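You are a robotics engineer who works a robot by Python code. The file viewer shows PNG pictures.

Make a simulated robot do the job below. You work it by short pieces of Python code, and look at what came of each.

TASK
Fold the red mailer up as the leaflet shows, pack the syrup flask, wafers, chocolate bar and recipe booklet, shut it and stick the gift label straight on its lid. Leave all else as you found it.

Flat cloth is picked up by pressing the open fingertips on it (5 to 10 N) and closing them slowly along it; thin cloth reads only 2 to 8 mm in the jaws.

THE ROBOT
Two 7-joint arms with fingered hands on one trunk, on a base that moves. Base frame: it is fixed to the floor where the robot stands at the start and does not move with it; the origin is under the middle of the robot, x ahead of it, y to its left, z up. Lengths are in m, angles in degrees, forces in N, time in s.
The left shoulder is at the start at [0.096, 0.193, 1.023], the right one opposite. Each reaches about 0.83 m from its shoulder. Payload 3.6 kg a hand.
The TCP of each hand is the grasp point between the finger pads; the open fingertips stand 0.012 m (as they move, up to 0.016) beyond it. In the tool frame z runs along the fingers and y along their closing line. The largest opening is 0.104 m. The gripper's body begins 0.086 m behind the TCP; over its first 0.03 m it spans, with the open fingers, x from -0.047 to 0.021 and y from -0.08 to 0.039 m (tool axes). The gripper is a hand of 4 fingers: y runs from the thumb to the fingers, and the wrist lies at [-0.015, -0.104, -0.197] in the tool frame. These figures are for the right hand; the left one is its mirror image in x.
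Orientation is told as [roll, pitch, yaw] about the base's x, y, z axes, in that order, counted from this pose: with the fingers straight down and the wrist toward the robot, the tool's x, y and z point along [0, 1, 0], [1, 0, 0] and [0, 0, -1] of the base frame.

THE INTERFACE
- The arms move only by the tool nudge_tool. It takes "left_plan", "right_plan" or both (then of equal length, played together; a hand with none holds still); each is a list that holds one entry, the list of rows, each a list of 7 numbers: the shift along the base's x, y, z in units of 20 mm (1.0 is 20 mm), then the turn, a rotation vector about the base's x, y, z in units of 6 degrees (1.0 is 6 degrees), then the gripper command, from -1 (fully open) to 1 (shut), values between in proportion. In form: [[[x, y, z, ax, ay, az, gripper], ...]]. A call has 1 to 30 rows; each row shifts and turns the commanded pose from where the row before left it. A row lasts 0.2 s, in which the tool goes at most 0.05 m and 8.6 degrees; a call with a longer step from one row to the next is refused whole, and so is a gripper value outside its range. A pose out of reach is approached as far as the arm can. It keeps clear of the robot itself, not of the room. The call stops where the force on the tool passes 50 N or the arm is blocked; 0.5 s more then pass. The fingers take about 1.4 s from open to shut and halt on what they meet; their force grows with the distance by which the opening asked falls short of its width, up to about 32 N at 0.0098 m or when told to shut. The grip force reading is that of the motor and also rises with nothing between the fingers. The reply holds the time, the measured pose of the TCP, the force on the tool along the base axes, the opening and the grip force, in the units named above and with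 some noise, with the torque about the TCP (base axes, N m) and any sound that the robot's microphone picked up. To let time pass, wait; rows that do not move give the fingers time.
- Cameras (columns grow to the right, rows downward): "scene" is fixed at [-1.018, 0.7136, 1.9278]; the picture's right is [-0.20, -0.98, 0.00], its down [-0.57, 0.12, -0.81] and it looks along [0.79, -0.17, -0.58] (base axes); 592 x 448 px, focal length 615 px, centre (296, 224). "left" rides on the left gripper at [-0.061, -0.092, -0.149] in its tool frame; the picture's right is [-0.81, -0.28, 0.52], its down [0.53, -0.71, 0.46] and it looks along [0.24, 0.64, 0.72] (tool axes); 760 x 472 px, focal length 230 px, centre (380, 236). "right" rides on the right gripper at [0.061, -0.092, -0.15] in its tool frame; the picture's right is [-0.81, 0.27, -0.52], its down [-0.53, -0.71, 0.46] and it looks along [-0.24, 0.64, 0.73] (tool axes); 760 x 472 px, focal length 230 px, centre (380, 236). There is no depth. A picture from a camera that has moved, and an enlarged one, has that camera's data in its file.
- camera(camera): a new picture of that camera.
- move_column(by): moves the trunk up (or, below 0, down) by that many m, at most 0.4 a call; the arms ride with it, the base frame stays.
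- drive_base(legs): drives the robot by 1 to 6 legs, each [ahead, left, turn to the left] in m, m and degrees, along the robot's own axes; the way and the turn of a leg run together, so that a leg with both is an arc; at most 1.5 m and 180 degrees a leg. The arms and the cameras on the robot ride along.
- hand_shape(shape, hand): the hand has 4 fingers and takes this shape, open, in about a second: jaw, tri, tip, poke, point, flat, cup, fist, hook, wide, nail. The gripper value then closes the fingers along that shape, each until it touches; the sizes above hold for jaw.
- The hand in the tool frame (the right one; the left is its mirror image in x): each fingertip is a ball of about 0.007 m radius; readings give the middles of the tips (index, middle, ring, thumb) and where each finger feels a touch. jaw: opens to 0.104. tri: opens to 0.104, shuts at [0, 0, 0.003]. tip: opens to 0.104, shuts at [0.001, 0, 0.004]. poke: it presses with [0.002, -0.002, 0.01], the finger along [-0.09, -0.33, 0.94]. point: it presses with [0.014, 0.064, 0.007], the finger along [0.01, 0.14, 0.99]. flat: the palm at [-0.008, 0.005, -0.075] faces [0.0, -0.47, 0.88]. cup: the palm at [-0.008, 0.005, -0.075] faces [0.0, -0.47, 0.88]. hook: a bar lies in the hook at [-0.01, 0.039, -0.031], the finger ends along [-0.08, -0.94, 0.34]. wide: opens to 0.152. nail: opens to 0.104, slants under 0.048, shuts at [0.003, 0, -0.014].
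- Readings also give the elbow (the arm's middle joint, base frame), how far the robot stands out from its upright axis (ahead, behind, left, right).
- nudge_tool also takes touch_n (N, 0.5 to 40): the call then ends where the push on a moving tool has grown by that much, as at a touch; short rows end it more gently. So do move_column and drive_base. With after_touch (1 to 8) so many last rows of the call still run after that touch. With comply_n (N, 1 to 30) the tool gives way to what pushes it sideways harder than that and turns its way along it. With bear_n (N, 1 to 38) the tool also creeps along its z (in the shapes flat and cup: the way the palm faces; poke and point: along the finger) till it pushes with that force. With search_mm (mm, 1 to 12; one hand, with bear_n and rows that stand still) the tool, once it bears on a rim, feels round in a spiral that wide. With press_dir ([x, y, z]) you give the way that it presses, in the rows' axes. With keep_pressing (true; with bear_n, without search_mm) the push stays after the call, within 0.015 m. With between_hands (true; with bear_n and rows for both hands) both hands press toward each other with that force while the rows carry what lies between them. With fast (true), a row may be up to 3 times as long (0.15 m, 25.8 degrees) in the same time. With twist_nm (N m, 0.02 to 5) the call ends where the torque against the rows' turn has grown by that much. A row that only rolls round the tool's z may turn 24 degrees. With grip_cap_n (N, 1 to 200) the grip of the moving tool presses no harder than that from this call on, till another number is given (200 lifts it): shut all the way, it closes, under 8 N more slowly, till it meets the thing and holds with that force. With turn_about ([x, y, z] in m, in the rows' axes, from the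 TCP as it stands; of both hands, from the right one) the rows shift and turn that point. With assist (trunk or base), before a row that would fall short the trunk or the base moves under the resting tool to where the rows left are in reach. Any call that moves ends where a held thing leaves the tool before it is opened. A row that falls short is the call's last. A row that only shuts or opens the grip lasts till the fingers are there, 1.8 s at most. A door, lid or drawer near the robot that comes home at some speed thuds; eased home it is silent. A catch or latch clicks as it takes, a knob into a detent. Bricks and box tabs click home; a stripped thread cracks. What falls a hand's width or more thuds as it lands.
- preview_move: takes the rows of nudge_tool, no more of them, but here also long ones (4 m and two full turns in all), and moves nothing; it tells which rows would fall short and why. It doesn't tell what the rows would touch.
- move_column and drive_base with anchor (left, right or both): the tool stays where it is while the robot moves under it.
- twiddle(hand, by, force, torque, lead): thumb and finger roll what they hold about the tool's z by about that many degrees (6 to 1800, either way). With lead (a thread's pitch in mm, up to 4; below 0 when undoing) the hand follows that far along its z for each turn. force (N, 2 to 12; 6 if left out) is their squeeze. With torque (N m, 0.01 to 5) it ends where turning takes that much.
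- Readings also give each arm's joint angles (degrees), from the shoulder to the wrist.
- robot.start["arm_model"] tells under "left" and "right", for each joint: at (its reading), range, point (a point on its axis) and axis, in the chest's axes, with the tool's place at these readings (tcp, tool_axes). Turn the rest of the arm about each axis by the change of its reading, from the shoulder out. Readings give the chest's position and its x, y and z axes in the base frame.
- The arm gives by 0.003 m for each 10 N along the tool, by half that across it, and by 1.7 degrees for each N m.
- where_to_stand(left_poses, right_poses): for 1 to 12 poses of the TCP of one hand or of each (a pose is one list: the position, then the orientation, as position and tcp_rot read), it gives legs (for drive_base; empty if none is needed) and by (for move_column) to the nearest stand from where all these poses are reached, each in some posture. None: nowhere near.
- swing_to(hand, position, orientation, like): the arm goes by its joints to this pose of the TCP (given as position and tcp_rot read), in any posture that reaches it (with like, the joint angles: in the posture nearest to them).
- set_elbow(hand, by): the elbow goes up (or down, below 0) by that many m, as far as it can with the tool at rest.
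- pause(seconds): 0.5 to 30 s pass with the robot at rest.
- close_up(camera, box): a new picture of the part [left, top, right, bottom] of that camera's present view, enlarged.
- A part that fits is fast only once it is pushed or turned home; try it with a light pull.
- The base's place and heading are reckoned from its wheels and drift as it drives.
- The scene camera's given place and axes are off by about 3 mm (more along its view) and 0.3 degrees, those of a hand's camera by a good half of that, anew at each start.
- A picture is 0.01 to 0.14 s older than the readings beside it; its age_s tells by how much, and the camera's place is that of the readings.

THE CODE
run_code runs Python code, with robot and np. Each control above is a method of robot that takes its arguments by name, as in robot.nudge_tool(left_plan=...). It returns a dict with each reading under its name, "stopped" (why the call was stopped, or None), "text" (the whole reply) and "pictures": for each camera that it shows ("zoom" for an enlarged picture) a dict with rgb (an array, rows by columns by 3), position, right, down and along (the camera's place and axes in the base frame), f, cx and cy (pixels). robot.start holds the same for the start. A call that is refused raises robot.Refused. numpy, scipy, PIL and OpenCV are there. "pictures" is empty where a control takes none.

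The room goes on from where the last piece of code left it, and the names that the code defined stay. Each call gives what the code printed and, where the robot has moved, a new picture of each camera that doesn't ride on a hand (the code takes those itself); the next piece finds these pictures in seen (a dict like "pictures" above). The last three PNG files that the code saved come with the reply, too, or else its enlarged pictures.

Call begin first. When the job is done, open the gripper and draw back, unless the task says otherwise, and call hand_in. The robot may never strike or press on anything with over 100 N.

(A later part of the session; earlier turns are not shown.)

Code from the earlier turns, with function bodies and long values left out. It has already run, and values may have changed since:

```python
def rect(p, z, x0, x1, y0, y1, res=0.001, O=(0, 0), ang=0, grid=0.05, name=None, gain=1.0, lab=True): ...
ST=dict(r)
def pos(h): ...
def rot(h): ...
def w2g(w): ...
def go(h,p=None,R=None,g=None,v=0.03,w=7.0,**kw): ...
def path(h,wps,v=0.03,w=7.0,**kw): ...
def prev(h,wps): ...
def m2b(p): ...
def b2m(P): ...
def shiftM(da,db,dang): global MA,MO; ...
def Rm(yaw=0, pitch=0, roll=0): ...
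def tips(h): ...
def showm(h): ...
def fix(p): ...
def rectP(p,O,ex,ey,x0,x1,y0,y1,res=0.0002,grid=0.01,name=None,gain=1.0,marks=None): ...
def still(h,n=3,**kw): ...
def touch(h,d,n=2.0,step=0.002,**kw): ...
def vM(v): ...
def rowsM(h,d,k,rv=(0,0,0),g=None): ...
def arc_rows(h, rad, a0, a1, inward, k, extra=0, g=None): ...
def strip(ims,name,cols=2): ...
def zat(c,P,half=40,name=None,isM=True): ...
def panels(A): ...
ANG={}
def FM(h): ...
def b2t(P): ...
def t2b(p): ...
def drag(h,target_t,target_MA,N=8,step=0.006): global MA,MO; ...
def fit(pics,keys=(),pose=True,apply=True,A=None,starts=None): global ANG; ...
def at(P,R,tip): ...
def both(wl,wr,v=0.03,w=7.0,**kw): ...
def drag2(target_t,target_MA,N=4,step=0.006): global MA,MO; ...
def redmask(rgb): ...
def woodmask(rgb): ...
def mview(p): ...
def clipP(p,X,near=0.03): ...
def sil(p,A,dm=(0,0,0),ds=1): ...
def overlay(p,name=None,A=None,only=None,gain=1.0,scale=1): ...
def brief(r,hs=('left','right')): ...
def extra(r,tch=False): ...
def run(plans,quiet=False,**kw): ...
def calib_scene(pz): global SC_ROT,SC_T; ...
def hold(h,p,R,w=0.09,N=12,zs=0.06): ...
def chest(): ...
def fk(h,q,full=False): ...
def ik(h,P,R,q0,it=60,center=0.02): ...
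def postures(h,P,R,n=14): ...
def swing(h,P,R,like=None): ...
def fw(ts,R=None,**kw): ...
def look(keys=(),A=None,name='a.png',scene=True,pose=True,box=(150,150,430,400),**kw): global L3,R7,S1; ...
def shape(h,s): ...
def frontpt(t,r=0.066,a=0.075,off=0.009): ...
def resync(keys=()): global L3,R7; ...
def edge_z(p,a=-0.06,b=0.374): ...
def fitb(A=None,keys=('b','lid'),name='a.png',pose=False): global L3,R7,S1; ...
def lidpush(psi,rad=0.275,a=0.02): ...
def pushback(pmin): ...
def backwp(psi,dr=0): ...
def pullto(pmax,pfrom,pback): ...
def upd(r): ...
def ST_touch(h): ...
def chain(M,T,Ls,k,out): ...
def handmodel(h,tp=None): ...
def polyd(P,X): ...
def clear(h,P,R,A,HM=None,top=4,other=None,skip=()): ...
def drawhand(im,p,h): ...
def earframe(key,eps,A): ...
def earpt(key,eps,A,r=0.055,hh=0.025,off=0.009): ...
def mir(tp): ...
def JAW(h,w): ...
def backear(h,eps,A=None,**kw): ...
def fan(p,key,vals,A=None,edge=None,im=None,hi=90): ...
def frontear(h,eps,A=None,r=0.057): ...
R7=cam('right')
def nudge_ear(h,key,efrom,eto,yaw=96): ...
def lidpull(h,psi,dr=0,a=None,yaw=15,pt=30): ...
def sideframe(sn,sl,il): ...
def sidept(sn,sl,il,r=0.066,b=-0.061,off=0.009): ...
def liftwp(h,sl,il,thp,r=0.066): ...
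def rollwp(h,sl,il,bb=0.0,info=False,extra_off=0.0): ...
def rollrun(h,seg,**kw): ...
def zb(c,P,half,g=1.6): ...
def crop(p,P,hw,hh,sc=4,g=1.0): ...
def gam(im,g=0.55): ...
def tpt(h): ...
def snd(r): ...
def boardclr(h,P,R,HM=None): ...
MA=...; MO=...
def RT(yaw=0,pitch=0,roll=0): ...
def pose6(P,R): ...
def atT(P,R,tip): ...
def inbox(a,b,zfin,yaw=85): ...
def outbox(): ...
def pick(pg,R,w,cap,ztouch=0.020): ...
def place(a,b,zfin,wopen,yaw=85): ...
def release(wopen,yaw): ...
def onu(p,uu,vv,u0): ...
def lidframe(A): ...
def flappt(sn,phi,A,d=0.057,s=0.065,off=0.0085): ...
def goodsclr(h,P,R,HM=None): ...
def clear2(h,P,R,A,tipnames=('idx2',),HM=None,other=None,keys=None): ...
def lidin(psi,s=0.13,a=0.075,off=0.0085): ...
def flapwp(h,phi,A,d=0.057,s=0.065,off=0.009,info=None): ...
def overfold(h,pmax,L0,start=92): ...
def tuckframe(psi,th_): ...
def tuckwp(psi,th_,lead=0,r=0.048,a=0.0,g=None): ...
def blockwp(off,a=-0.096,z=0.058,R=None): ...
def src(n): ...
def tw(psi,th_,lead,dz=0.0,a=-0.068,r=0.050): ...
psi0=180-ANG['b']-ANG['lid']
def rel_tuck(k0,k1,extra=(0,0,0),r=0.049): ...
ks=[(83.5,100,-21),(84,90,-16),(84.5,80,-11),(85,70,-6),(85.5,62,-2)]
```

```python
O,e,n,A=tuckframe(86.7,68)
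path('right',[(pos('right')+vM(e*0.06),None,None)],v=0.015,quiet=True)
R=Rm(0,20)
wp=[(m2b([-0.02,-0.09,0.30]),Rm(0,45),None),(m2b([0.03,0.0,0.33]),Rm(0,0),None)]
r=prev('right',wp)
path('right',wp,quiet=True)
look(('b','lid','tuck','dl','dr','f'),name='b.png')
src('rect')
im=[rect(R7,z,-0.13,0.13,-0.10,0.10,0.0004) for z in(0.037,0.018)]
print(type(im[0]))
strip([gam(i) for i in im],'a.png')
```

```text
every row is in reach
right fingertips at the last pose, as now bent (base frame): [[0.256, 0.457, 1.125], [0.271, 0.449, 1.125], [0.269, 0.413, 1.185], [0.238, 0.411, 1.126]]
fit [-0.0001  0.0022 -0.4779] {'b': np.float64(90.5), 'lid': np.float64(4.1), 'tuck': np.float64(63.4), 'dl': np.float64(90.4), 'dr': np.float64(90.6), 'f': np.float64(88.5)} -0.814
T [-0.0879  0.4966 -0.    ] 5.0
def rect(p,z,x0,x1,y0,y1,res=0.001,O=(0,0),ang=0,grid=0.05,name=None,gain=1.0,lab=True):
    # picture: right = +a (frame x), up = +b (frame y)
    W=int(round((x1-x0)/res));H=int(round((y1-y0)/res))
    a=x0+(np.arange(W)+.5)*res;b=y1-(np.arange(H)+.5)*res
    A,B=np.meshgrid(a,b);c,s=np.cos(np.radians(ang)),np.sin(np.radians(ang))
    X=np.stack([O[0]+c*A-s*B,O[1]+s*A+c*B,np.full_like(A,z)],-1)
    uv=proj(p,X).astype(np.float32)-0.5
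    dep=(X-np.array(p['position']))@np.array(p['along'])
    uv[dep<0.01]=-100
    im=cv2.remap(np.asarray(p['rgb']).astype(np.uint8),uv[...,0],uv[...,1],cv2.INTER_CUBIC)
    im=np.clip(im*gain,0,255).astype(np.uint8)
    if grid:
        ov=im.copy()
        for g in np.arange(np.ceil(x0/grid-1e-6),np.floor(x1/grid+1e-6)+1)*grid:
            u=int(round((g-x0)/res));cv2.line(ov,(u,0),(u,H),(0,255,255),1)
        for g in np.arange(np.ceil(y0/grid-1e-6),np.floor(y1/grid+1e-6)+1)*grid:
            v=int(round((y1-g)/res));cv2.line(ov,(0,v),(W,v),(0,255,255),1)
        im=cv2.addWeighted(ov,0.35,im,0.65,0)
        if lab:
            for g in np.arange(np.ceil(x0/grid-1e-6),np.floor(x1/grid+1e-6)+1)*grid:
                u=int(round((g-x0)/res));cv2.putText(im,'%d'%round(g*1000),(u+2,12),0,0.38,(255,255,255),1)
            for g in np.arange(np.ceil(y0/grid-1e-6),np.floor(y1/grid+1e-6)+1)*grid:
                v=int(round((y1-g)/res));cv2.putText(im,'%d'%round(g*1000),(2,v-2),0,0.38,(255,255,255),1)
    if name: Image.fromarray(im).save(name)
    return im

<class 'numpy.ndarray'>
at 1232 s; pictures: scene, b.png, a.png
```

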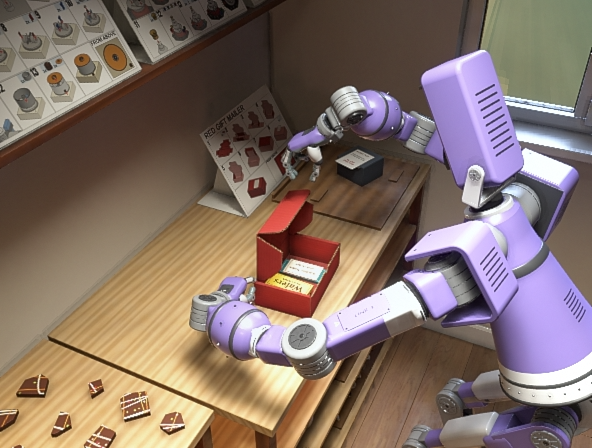

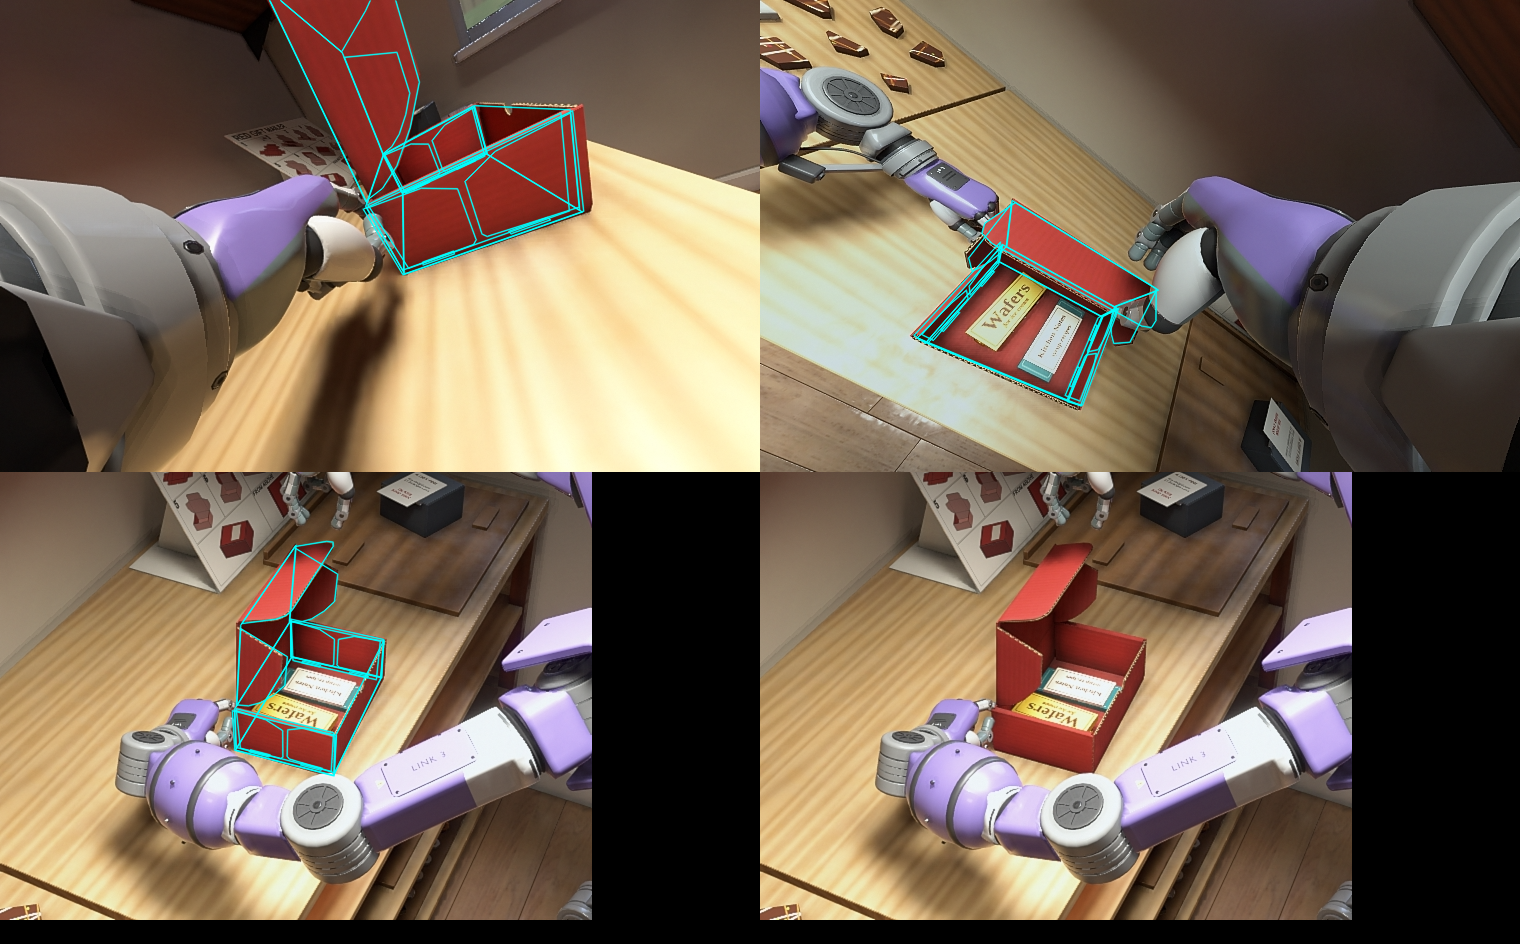

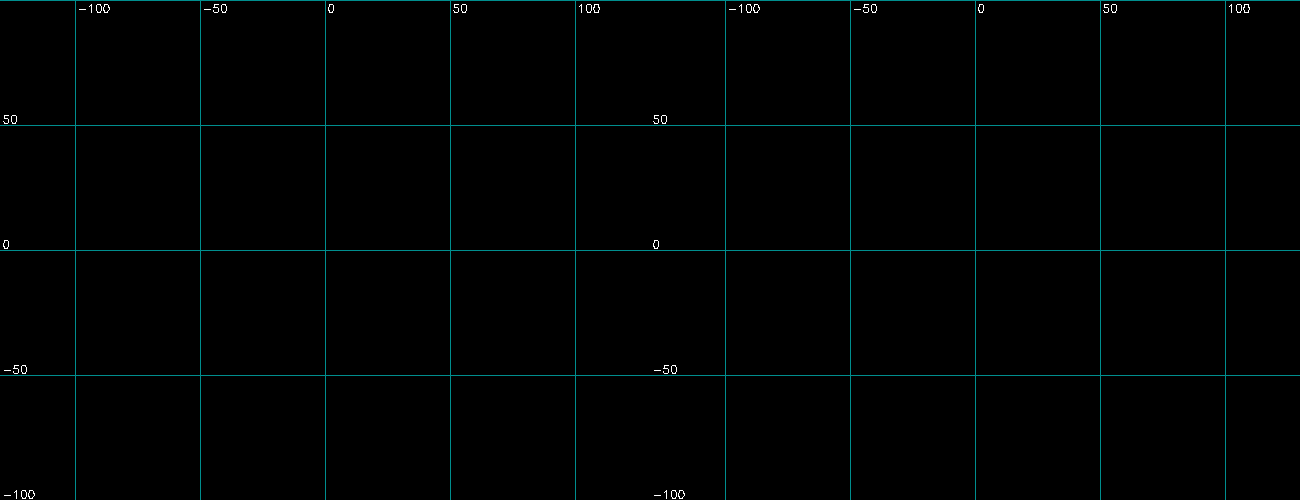

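```python
Z=zat('right',[0,-0.02,0.04],90)
im=[rect(Z,0.8+z,-0.13,0.13,-0.10,0.10,0.0004,O=MO,ang=MA) for z in(0.012,0.0795)]
strip([gam(i) for i in im]+[gam(Z['rgb']),overlay(Z)],'a.png')
```

```text
at 1232 s; pictures: a.png
```

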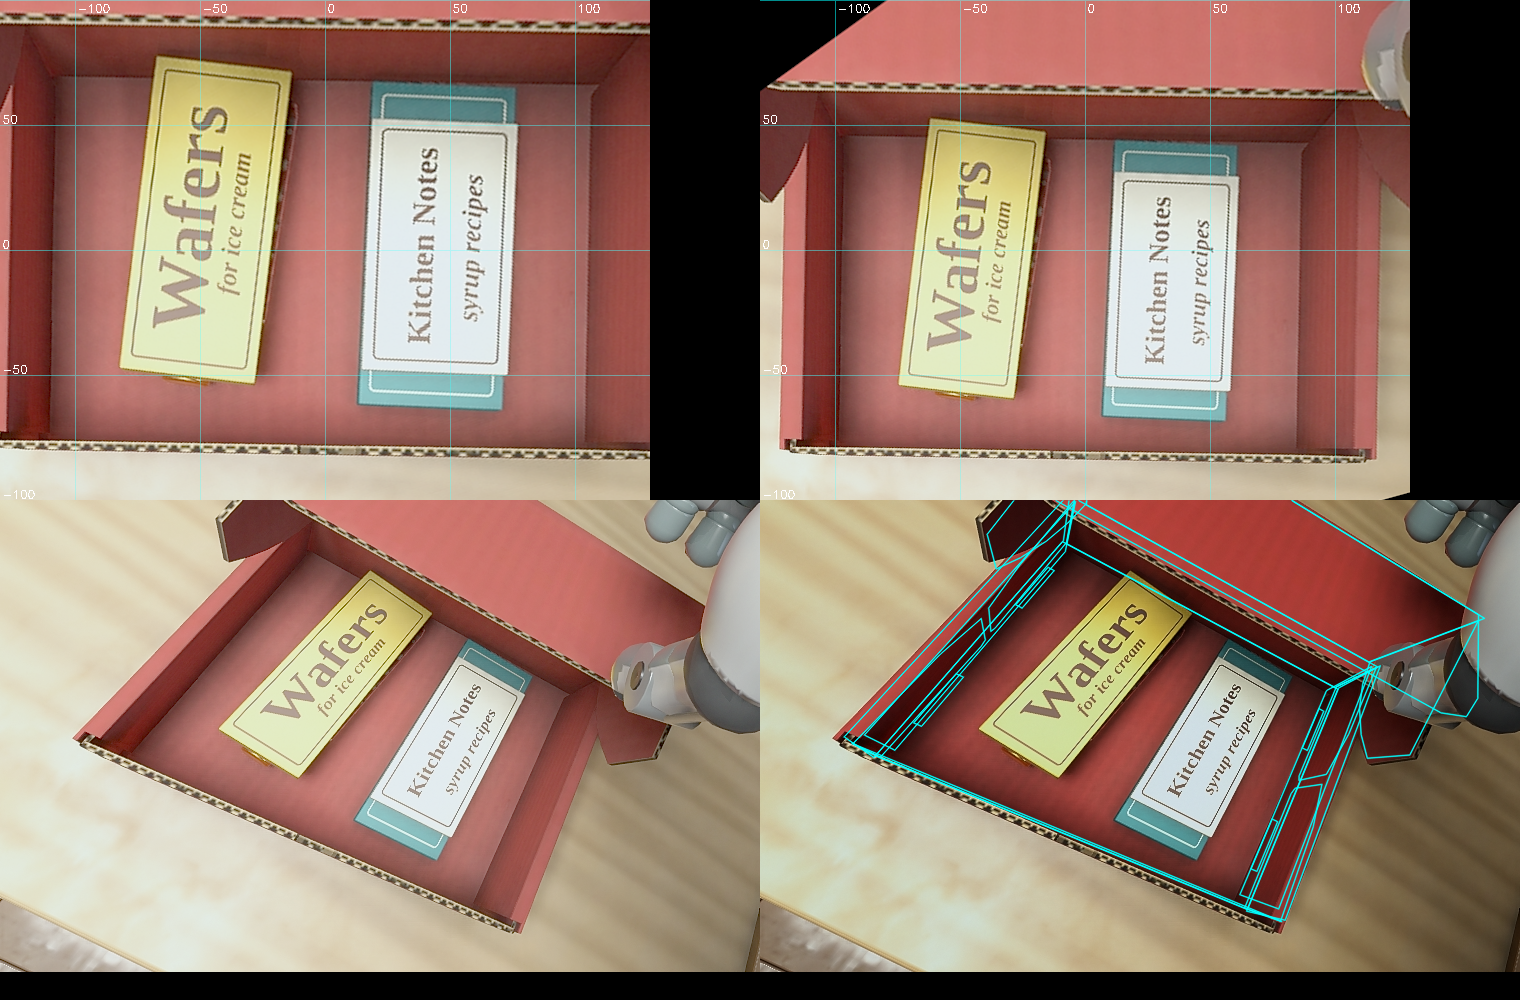

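```python
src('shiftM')
MO=np.array(m2b([-0.003,-0.003,0])[:2]);MA=MA-0.7
ANG.update(f=88.0,b=90.0,lid=3.5,tuck=66,dl=87,dr=89)
print(tips('left')[0])
go('right',g=w2g(0.047),quiet=True);still('right',2,quiet=True)
TP=np.array(ST['right_fingertips']);print(TP)
def lidwp(psi,th_,r=0.04,a=-0.072,gap=0.002,pmin=-4,off=0.0,TPx=None,ret=False):
    tp=TP if TPx is None else TPx
    O,e,n,A=tuckframe(psi,th_);H,el,nl=lidframe(A)
    Th=O+r*e+(0.0083+off)*n+[a,0,0]
    d=(tp[0]+tp[1])/2-tp[3];D=np.hypot(d[1],d[2]);d0=np.degrees(np.arctan2(-d[2],d[1]))
    h=0.0083+gap-(Th-O)@nl
    p=max(pmin,np.degrees(np.arcsin(min(h/D,0.99)))-psi-d0)
    R=Rm(0,p)
    if ret: return p,Th,O+0.072*e
    return (at(Th,R,tp[3]),R,None)
KS=[(86.5,70),(85,88),(78,92),(68,93),(58,93),(48,94),(40,96),(34,100),(30,103),(27,104),(24,104),(20,103)]
HMo=handmodel('right')
for k in KS:
    P,R,_=lidwp(*k);A=tuckframe(*k)[3]
    print(k,[np.round(x,4) for x in lidwp(*k,ret=True)],clear('right',P,R,A,HM=HMo,top=4,other=('left',pos('left'),rot('left'),None)))
prev('right',[lidwp(86.5,66,off=0.03)]+[lidwp(*k) for k in KS])
```

```text
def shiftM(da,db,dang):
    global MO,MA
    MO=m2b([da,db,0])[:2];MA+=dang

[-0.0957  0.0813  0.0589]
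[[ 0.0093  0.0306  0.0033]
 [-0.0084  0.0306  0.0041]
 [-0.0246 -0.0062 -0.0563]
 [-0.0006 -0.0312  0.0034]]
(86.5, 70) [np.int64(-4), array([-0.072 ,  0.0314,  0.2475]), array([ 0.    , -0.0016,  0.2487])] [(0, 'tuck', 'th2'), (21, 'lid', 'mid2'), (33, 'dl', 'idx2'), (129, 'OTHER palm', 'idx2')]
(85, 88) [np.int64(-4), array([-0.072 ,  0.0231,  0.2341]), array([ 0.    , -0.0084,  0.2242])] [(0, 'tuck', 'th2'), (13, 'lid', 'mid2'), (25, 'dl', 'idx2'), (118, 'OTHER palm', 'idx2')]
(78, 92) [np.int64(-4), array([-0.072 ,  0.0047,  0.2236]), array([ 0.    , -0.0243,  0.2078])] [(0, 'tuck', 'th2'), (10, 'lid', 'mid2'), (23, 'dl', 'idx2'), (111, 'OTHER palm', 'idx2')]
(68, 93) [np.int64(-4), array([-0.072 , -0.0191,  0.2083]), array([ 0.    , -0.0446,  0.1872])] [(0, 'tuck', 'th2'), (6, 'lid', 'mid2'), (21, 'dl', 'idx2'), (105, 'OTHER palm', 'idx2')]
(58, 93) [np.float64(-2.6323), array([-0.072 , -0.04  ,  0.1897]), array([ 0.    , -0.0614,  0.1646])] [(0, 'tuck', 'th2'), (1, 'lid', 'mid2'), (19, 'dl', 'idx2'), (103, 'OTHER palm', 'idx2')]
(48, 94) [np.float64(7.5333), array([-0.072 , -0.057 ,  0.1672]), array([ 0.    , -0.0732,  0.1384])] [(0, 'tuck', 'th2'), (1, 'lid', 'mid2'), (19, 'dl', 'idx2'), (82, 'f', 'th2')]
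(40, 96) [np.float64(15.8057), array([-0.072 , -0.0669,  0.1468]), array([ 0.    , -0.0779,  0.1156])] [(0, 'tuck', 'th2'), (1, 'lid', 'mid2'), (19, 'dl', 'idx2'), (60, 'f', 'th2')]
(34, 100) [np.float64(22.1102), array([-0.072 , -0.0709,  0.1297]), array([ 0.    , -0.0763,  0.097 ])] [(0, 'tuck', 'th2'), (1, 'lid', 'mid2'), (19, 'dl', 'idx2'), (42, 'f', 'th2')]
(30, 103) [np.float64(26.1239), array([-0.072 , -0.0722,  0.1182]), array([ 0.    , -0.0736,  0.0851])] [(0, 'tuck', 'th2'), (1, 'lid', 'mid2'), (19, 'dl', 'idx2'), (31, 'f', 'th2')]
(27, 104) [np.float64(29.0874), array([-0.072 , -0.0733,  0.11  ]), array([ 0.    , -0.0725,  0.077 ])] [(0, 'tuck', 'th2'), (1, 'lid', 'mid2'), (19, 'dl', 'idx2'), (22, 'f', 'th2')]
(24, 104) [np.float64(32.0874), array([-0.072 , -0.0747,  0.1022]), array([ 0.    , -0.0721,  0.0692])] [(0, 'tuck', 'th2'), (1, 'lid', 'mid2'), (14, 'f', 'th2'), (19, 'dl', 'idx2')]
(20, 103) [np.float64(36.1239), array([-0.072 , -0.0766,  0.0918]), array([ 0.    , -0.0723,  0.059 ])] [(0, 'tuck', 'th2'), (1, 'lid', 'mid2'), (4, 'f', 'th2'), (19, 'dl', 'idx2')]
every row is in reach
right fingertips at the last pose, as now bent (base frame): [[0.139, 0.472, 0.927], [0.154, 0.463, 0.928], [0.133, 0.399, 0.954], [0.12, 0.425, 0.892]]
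at 1233 s; pictures: scene
```

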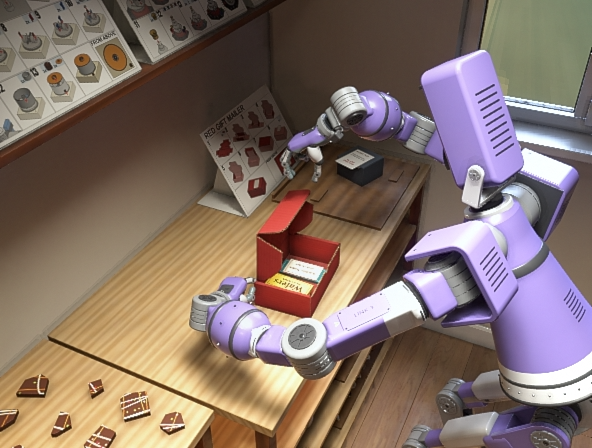

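```python
path('right',[lidwp(86.5,66,off=0.05),lidwp(86.5,66,off=0.008)],v=0.02,quiet=True)
def step(k,**kw):
    r=path('right',[lidwp(*k,**kw)],v=0.004,w=3,quiet=True);still('right',2,quiet=True)
    print(k,'F',FM('right').round(1),'FL',FM('left').round(1),'th',tips('right')[3],'tR',tpt('right'),'tL',tpt('left'))
    return r
for k in [(86.5,70),(85.5,80),(84,89),(78,92),(68,93),(58,93)]:
    r=step(k)
    if np.linalg.norm(FM('right'))>16 or r['stopped']: break
print(ST['right_fingertips'])
look(('lid','tuck'),A={'lid':90-k[0],'tuck':k[1]},pose=False)
```

```text
(86.5, 70) F [-0.4  0.1  0.5] FL [ 0.1 -0.5  0. ] th [-0.0703  0.0313  0.2499] tR [None, None, None, array([-0.0753,  0.0272,  0.2411])] tL []
(85.5, 80) F [ 0.3 -0.1  2.4] FL [-0.2  0.6 -0.7] th [-0.0728  0.0261  0.2403] tR [None, None, None, array([-0.0768,  0.0216,  0.2309])] tL []
(84, 89) F [-0.8 -1.   3.2] FL [-0.5 -0.5 -0.7] th [-0.0729  0.0196  0.2332] tR [None, None, None, array([-0.0772,  0.0147,  0.2241])] tL []
(78, 92) F [-0.9 -1.   3.4] FL [ 0.3 -0.6 -0.1] th [-0.0732  0.0056  0.2261] tR [None, None, None, array([-0.0738,  0.0036,  0.2174])] tL []
(68, 93) F [ 0.8 -0.5  2.9] FL [-0.2 -0.2 -0.9] th [-0.0739 -0.0212  0.2084] tR [None, None, None, array([-0.0743, -0.0183,  0.2035])] tL []
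(58, 93) F [-1.2 -1.1  3.4] FL [0.  0.5 0.4] th [-0.0722 -0.0395  0.1911] tR [None, None, None, array([-0.072 , -0.0357,  0.1862])] tL []
[[0.0093, 0.0306, 0.0033], [-0.0084, 0.0306, 0.0041], [-0.0246, -0.0062, -0.0563], [0.0, -0.0316, 0.0027]]
fit [0 0 0] {'lid': np.float64(35.5), 'tuck': np.float64(92.1)} -0.853
T [-0.0906  0.4934 -0.    ] 4.3
at 1247 s; pictures: scene, a.png
```

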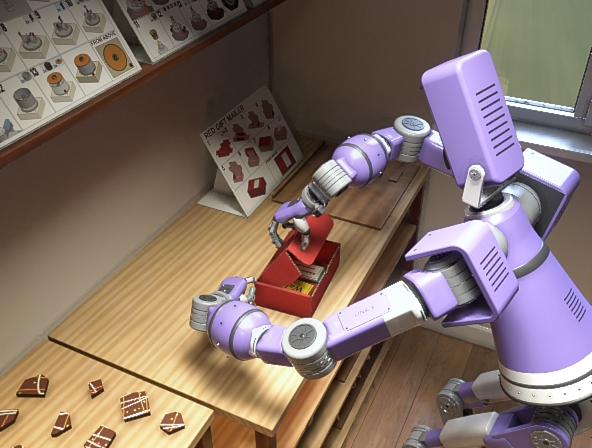

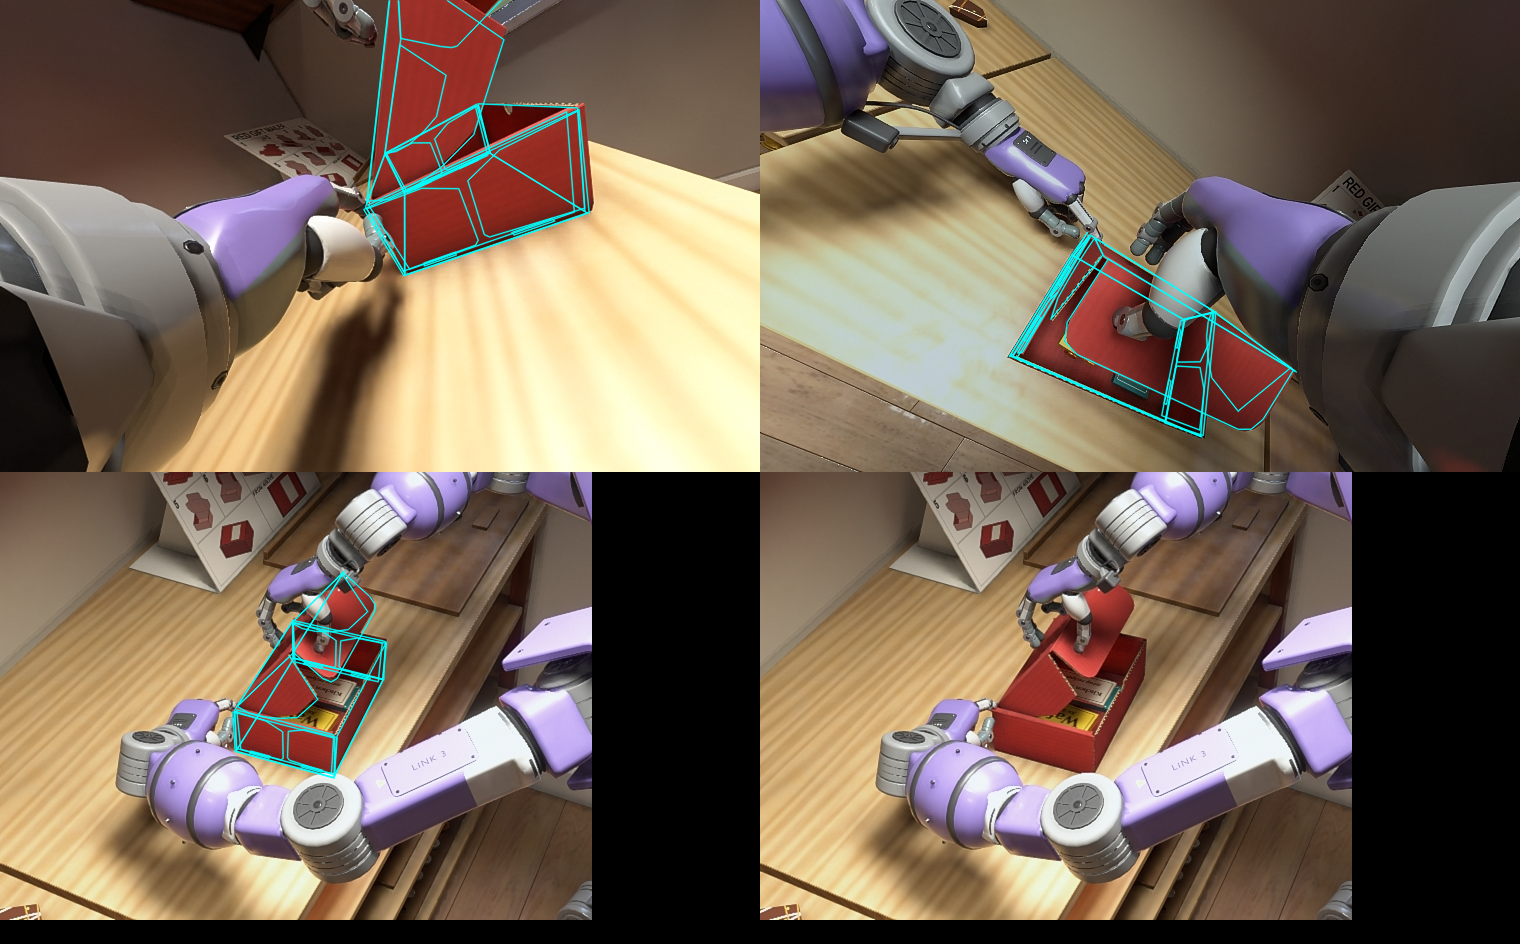

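```python
def thumb_r():
    O,e,n,A=tuckframe(180-ANG['b']-ANG['lid'],ANG['tuck']);t=tips('right')[3]-O
    return round(t@e,4),round(t@n,4)
print(thumb_r())
for k in [(48,94),(42,96),(37,99),(33,102)]:
    r=step(k,r=0.034,gap=0.001)
    if np.linalg.norm(FM('right'))>16 or r['stopped']: break
look(('lid','tuck'),A={'lid':90-k[0],'tuck':k[1]},pose=False,name='b.png')
print(thumb_r())
Za=zat('left',[-0.09,-0.07,0.09],60);Zb=zat('right',[-0.05,-0.075,0.085],70);Zc=zat('scene',[-0.03,-0.06,0.09],45)
strip([gam(Za['rgb']),gam(Zb['rgb']),gam(Zc['rgb']),overlay(Zb)],'a.png')
```

```text
(np.float64(0.0291), np.float64(0.0103))
(48, 94) F [ 0.5 -2.6  4. ] FL [-0.3 -0.3 -0.2] th [-0.0725 -0.0547  0.173 ] tR [None, None, None, array([-0.0727, -0.0495,  0.169 ])] tL []
(42, 96) F [-1.2 -1.4  3.5] FL [0.6 1.2 0.2] th [-0.0727 -0.0609  0.1554] tR [None, None, None, array([-0.0729, -0.0552,  0.1533])] tL [array([-0.1078,  0.0756,  0.0745]), None, None, None]
(37, 99) F [-0.9 -4.   3.4] FL [-0.6  2.   0.8] th [-0.0722 -0.0686  0.1433] tR [None, None, None, array([-0.0723, -0.0624,  0.1408])] tL [array([-0.1055,  0.0747,  0.075 ]), None, None, None]
(33, 102) F [-0.5 -4.7  3.1] FL [0.3 1.4 0.3] th [-0.0724 -0.0675  0.1317] tR [None, None, None, array([-0.0718, -0.0627,  0.1303])] tL [array([-0.1063,  0.0752,  0.0743]), None, None, None]
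fit [0 0 0] {'lid': np.float64(58.5), 'tuck': np.float64(106.8)} -0.848
T [-0.0906  0.4934 -0.    ] 4.3
(np.float64(0.0291), np.float64(0.0099))
at 1255 s; pictures: scene, b.png, a.png
```

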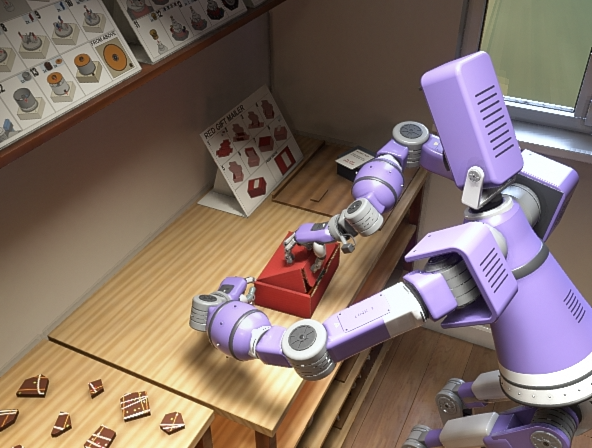

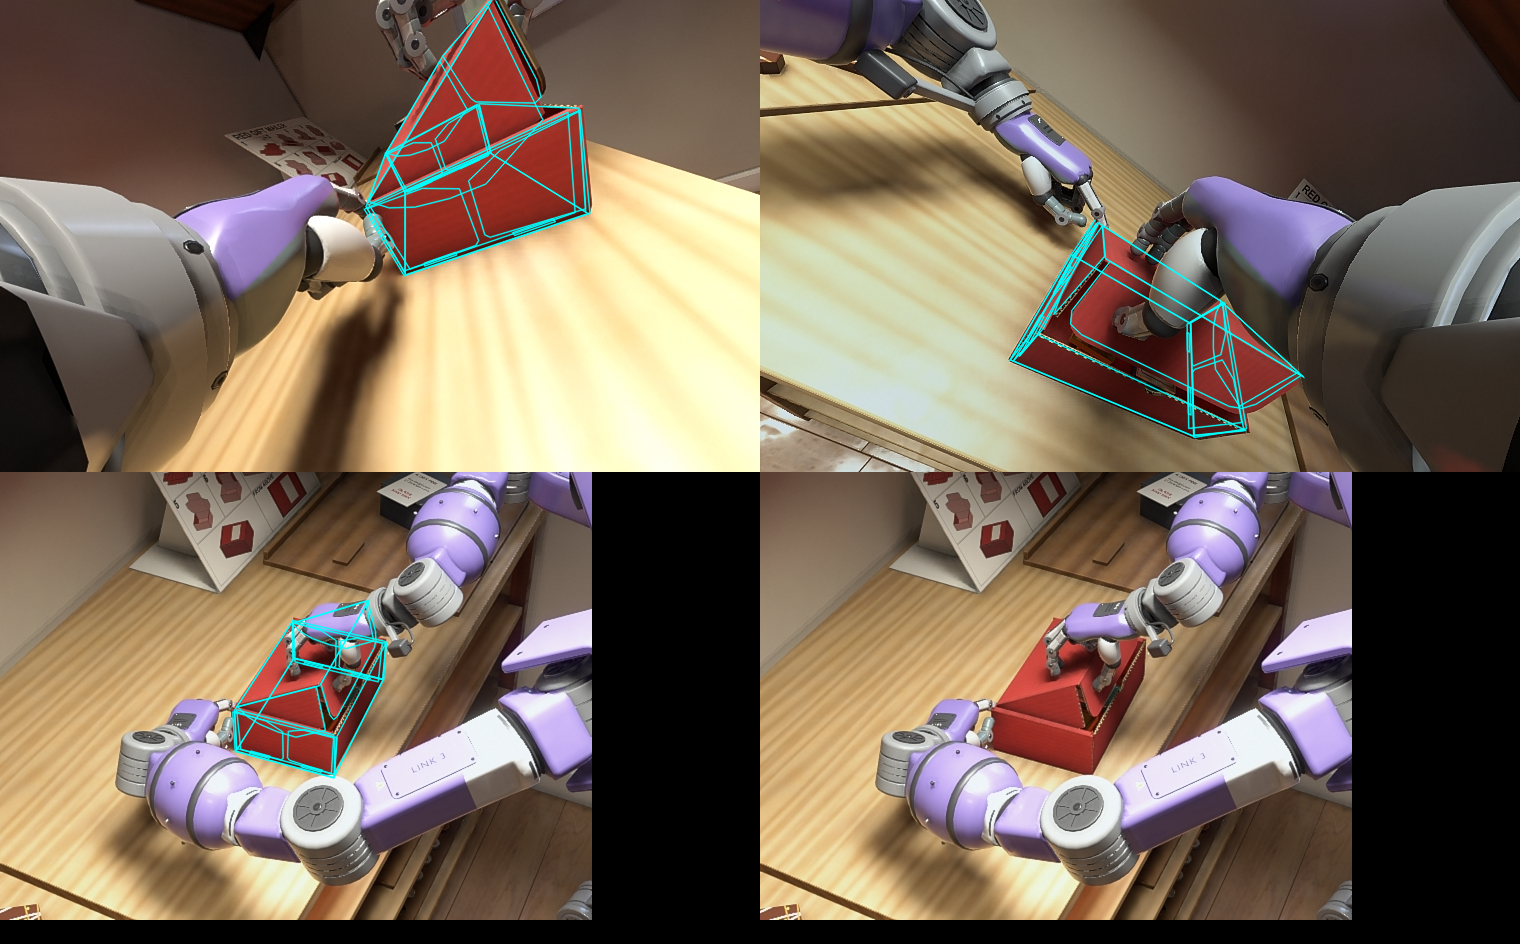

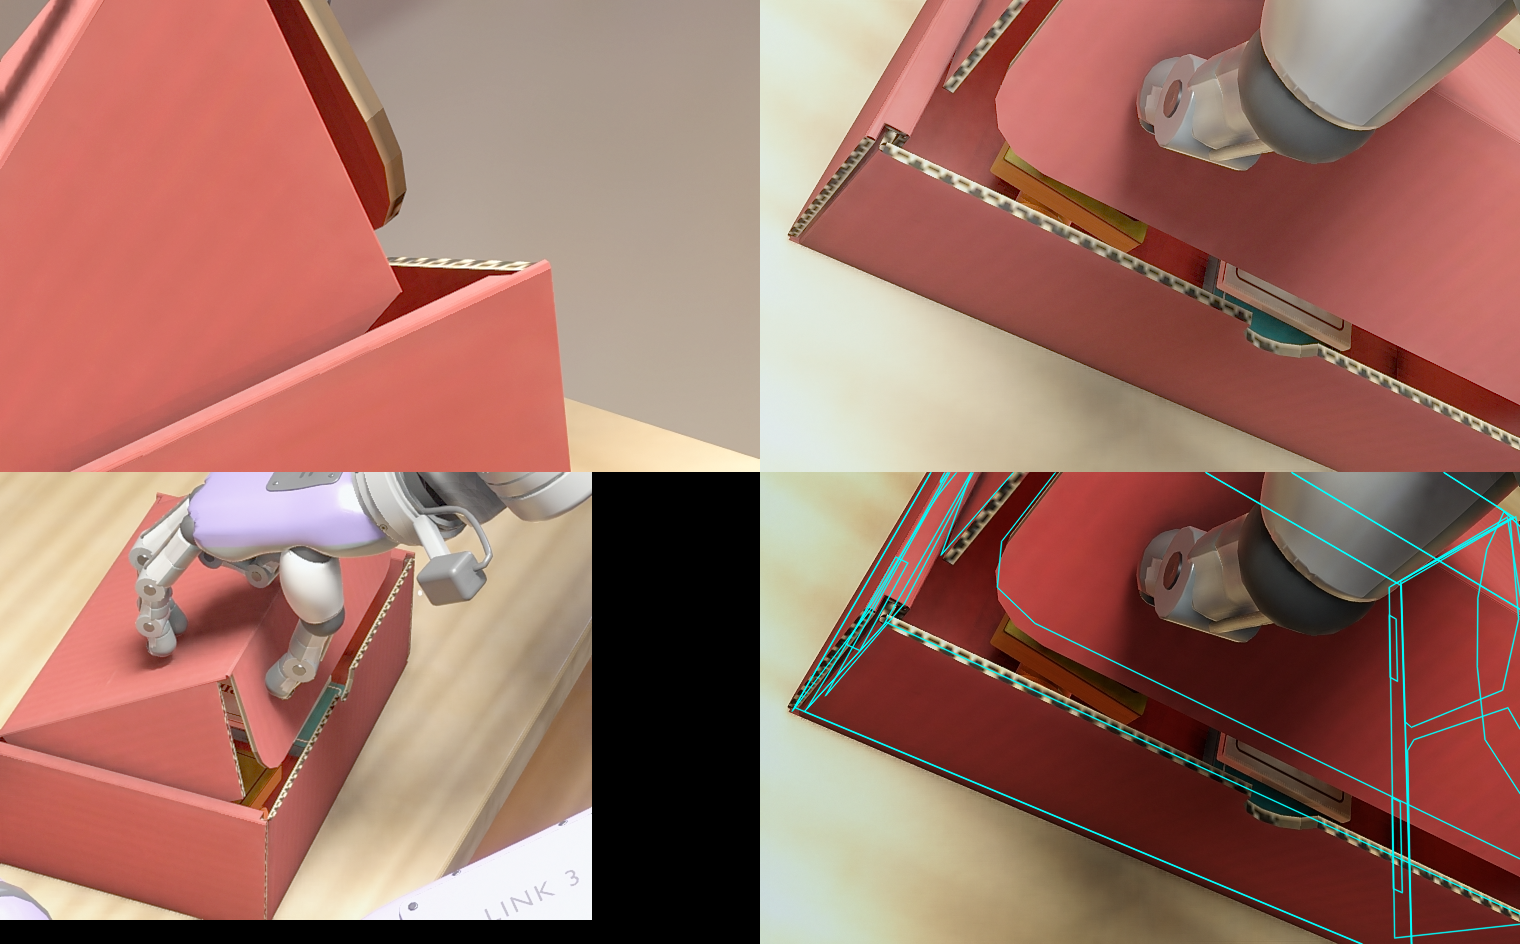

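```python
for k in [(30,101.5),(27,101),(24,100),(21,99)]:
    r=step(k,r=0.034,gap=0.000)
    if np.linalg.norm(FM('right'))>12 or r['stopped']: break
look(('lid','tuck'),A={'lid':90-k[0],'tuck':k[1]},pose=False,name='b.png')
print(thumb_r())
Za=zat('left',[-0.09,-0.07,0.09],60);Zb=zat('right',[-0.05,-0.075,0.085],70);Zc=zat('scene',[-0.03,-0.06,0.09],45)
strip([gam(Za['rgb']),gam(Zb['rgb']),gam(Zc['rgb']),overlay(Zb)],'a.png')
```

```text
(30, 101.5) F [-0.1 -2.9  2.4] FL [ 0.4  1.9 -0.2] th [-0.0728 -0.0704  0.1249] tR [None, None, None, array([-0.0731, -0.0656,  0.1225])] tL [array([-0.1056,  0.0749,  0.0754]), None, None, None]
(27, 101) F [ 0.1 -2.9  2.1] FL [0.  2.2 0.2] th [-0.0735 -0.0756  0.1168] tR [None, None, None, array([-0.0742, -0.0706,  0.1148])] tL [array([-0.106 ,  0.0748,  0.0745]), None, None, None]
(24, 100) F [-0.5 -4.5  1.9] FL [-0.1  1.7 -0.4] th [-0.0722 -0.074   0.1097] tR [None, None, None, array([-0.0721, -0.0683,  0.1084])] tL [array([-0.1064,  0.0759,  0.0746]), None, None, None]
(21, 99) F [-0.4 -1.2  0.8] FL [-0.2  1.9 -0.5] th [-0.0729 -0.0793  0.1026] tR [None, None, None, array([-0.073 , -0.0738,  0.1013])] tL [array([-0.1072,  0.0747,  0.0738]), None, None, None]
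fit [0 0 0] {'lid': np.float64(69.6), 'tuck': np.float64(104.8)} -0.842
T [-0.0906  0.4934 -0.    ] 4.3
(np.float64(0.0303), np.float64(0.0132))
at 1262 s; pictures: scene, b.png, a.png
```

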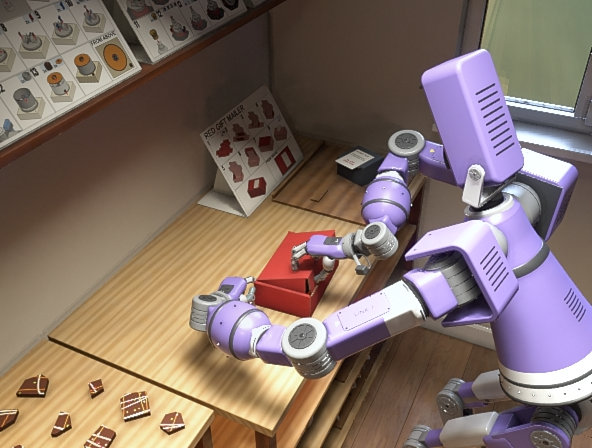

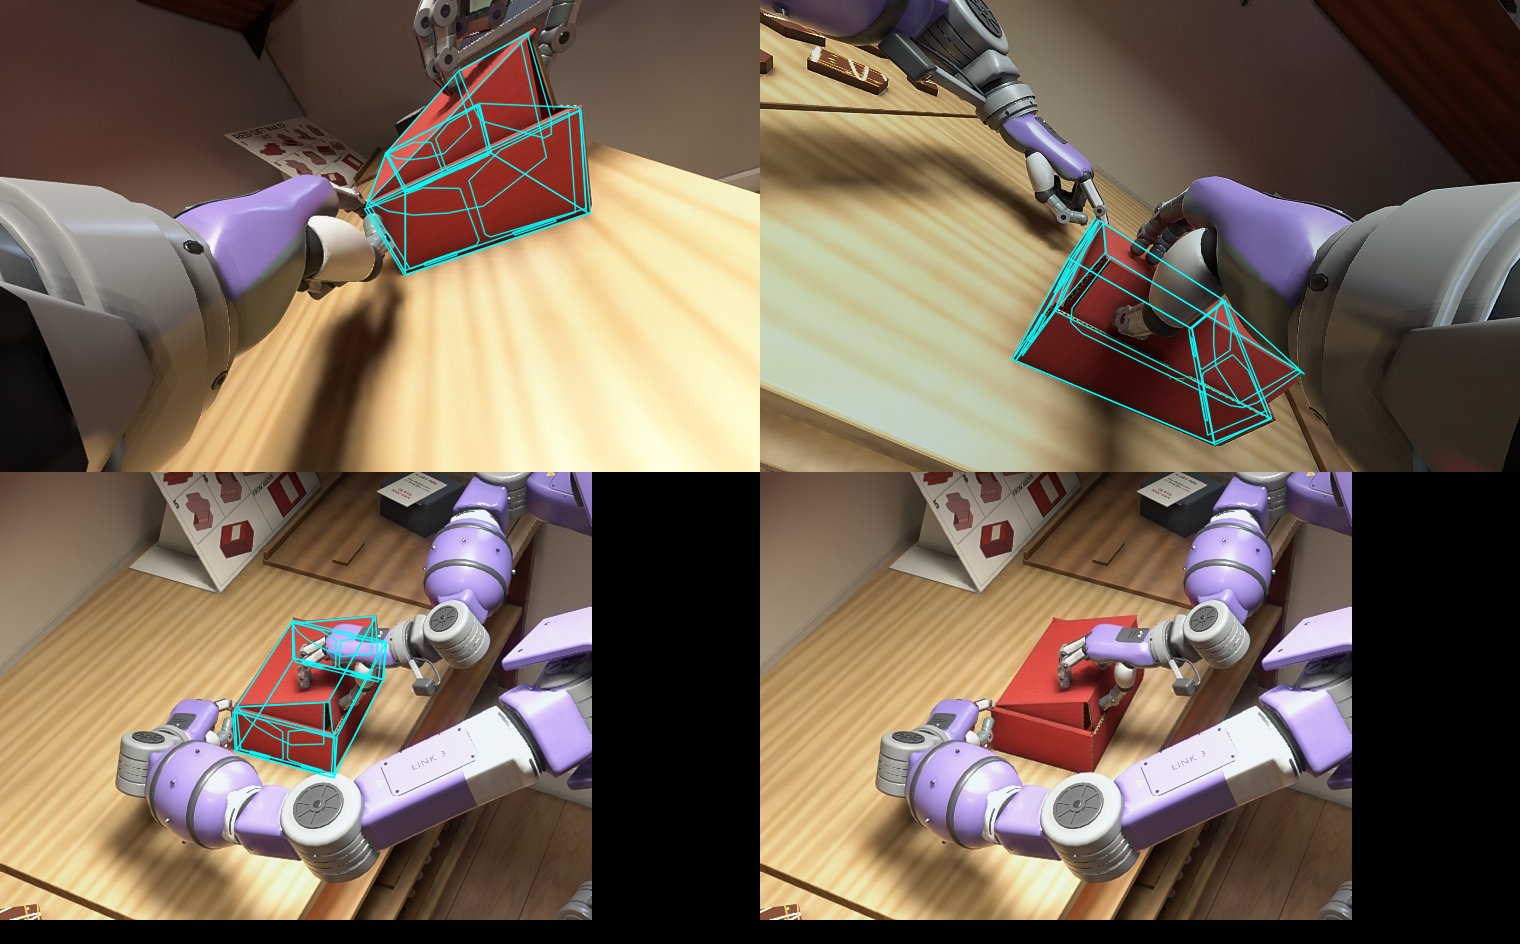

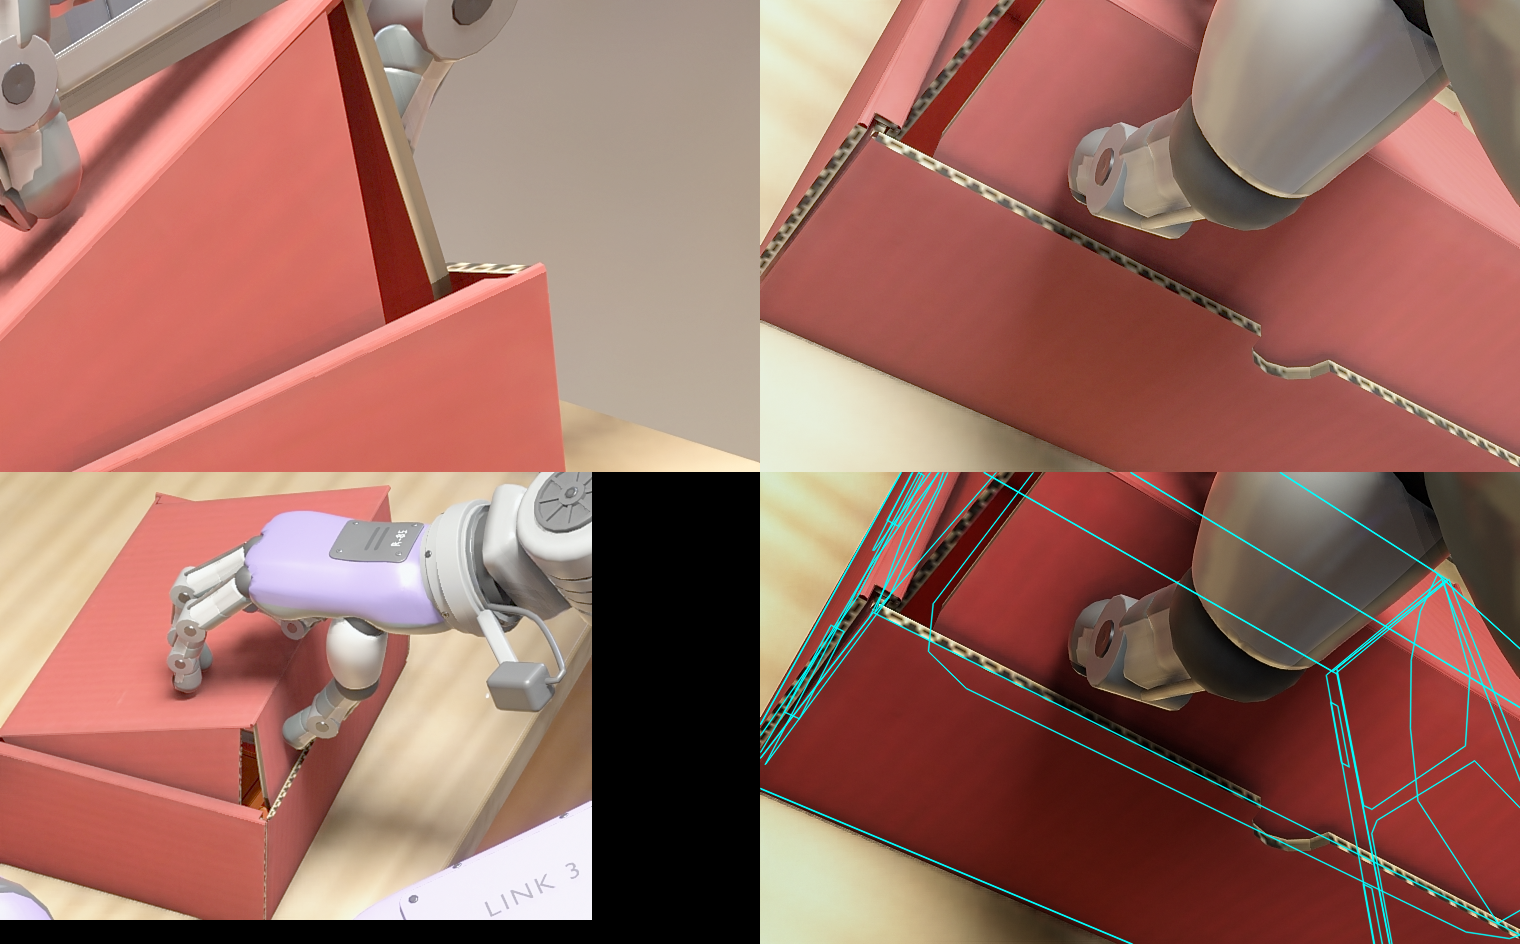

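```python
ft=(TP[0]+TP[1])/2
def lidtop(psi,s,a,p,off=0.0,tip=None):
    A={**ANG,'lid':180-psi-ANG['b']};H,el,nl=lidframe(A);R=Rm(0,p)
    return (at(H+s*el+(0.0083+off)*nl+[a,0,0],R,ft if tip is None else tip),R,None)
H,el,nl=lidframe(ANG);f0=(tips('right')[0]+tips('right')[1])/2;s0=(f0-H)@el;print(f0,s0,(f0-H)@nl,180-ANG['b']-ANG['lid'])
for psi,p in [(19.5,33),(17,22),(14,10),(10,4),(6,2),(3.5,2)]:
    r=path('right',[lidtop(psi,s0,f0[0],p)],v=0.003,w=3,quiet=True);still('right',2,quiet=True)
    print(psi,'F',FM('right').round(1),'FL',FM('left').round(1),'tips',tips('right')[[0,3]].ravel(),'tR',tpt('right'),snd(r))
    if np.linalg.norm(FM('right'))>12 or r['stopped']: break
look(('lid',),A={'lid':90-psi,'tuck':92},pose=False,name='b.png')
```

```text
[-0.0731 -0.023   0.1268] 0.10968472684283355 0.009664666196631599 20.383218944072723
19.5 F [-0.  -4.   1.2] FL [0.6 2.8 1.1] tips [-0.0818 -0.0256  0.1229 -0.0716 -0.0784  0.0891] tR [None, None, None, array([-0.0724, -0.0726,  0.089 ])] []
17 F [ 0.1 -1.5  2.6] FL [-0.8  2.1  0.9] tips [-0.0819 -0.0212  0.1196 -0.0721 -0.0784  0.0974] tR [None, array([-0.0648, -0.0195,  0.111 ]), None, array([-0.0731, -0.0722,  0.0956])] []
14 F [0.7 0.8 1.9] FL [-0.4  0.8  0.3] tips [-0.0812 -0.0284  0.1168 -0.0717 -0.0902  0.1064] tR [None, array([-0.062 , -0.0296,  0.1083]), None, None] []
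10 F [0.1 0.2 2. ] FL [-0.4  0.3 -0.6] tips [-0.0821 -0.0304  0.1052 -0.0727 -0.0917  0.1012] tR [None, array([-0.062 , -0.0318,  0.0964]), None, None] []
6 F [ 0.8 -0.1  0.4] FL [-0.  -0.4 -0.8] tips [-0.0818 -0.0316  0.0987 -0.073  -0.093   0.0967] tR [] []
3.5 F [0.1 0.4 0.9] FL [ 0.1 -0.   0.4] tips [-0.0824 -0.0324  0.0963 -0.073  -0.0938  0.0941] tR [None, array([-0.0606, -0.0329,  0.0883]), None, None] []
fit [0 0 0] {'lid': np.float64(85.3)} -0.82
T [-0.0906  0.4934 -0.    ] 4.3
at 1272 s; pictures: scene, b.png
```

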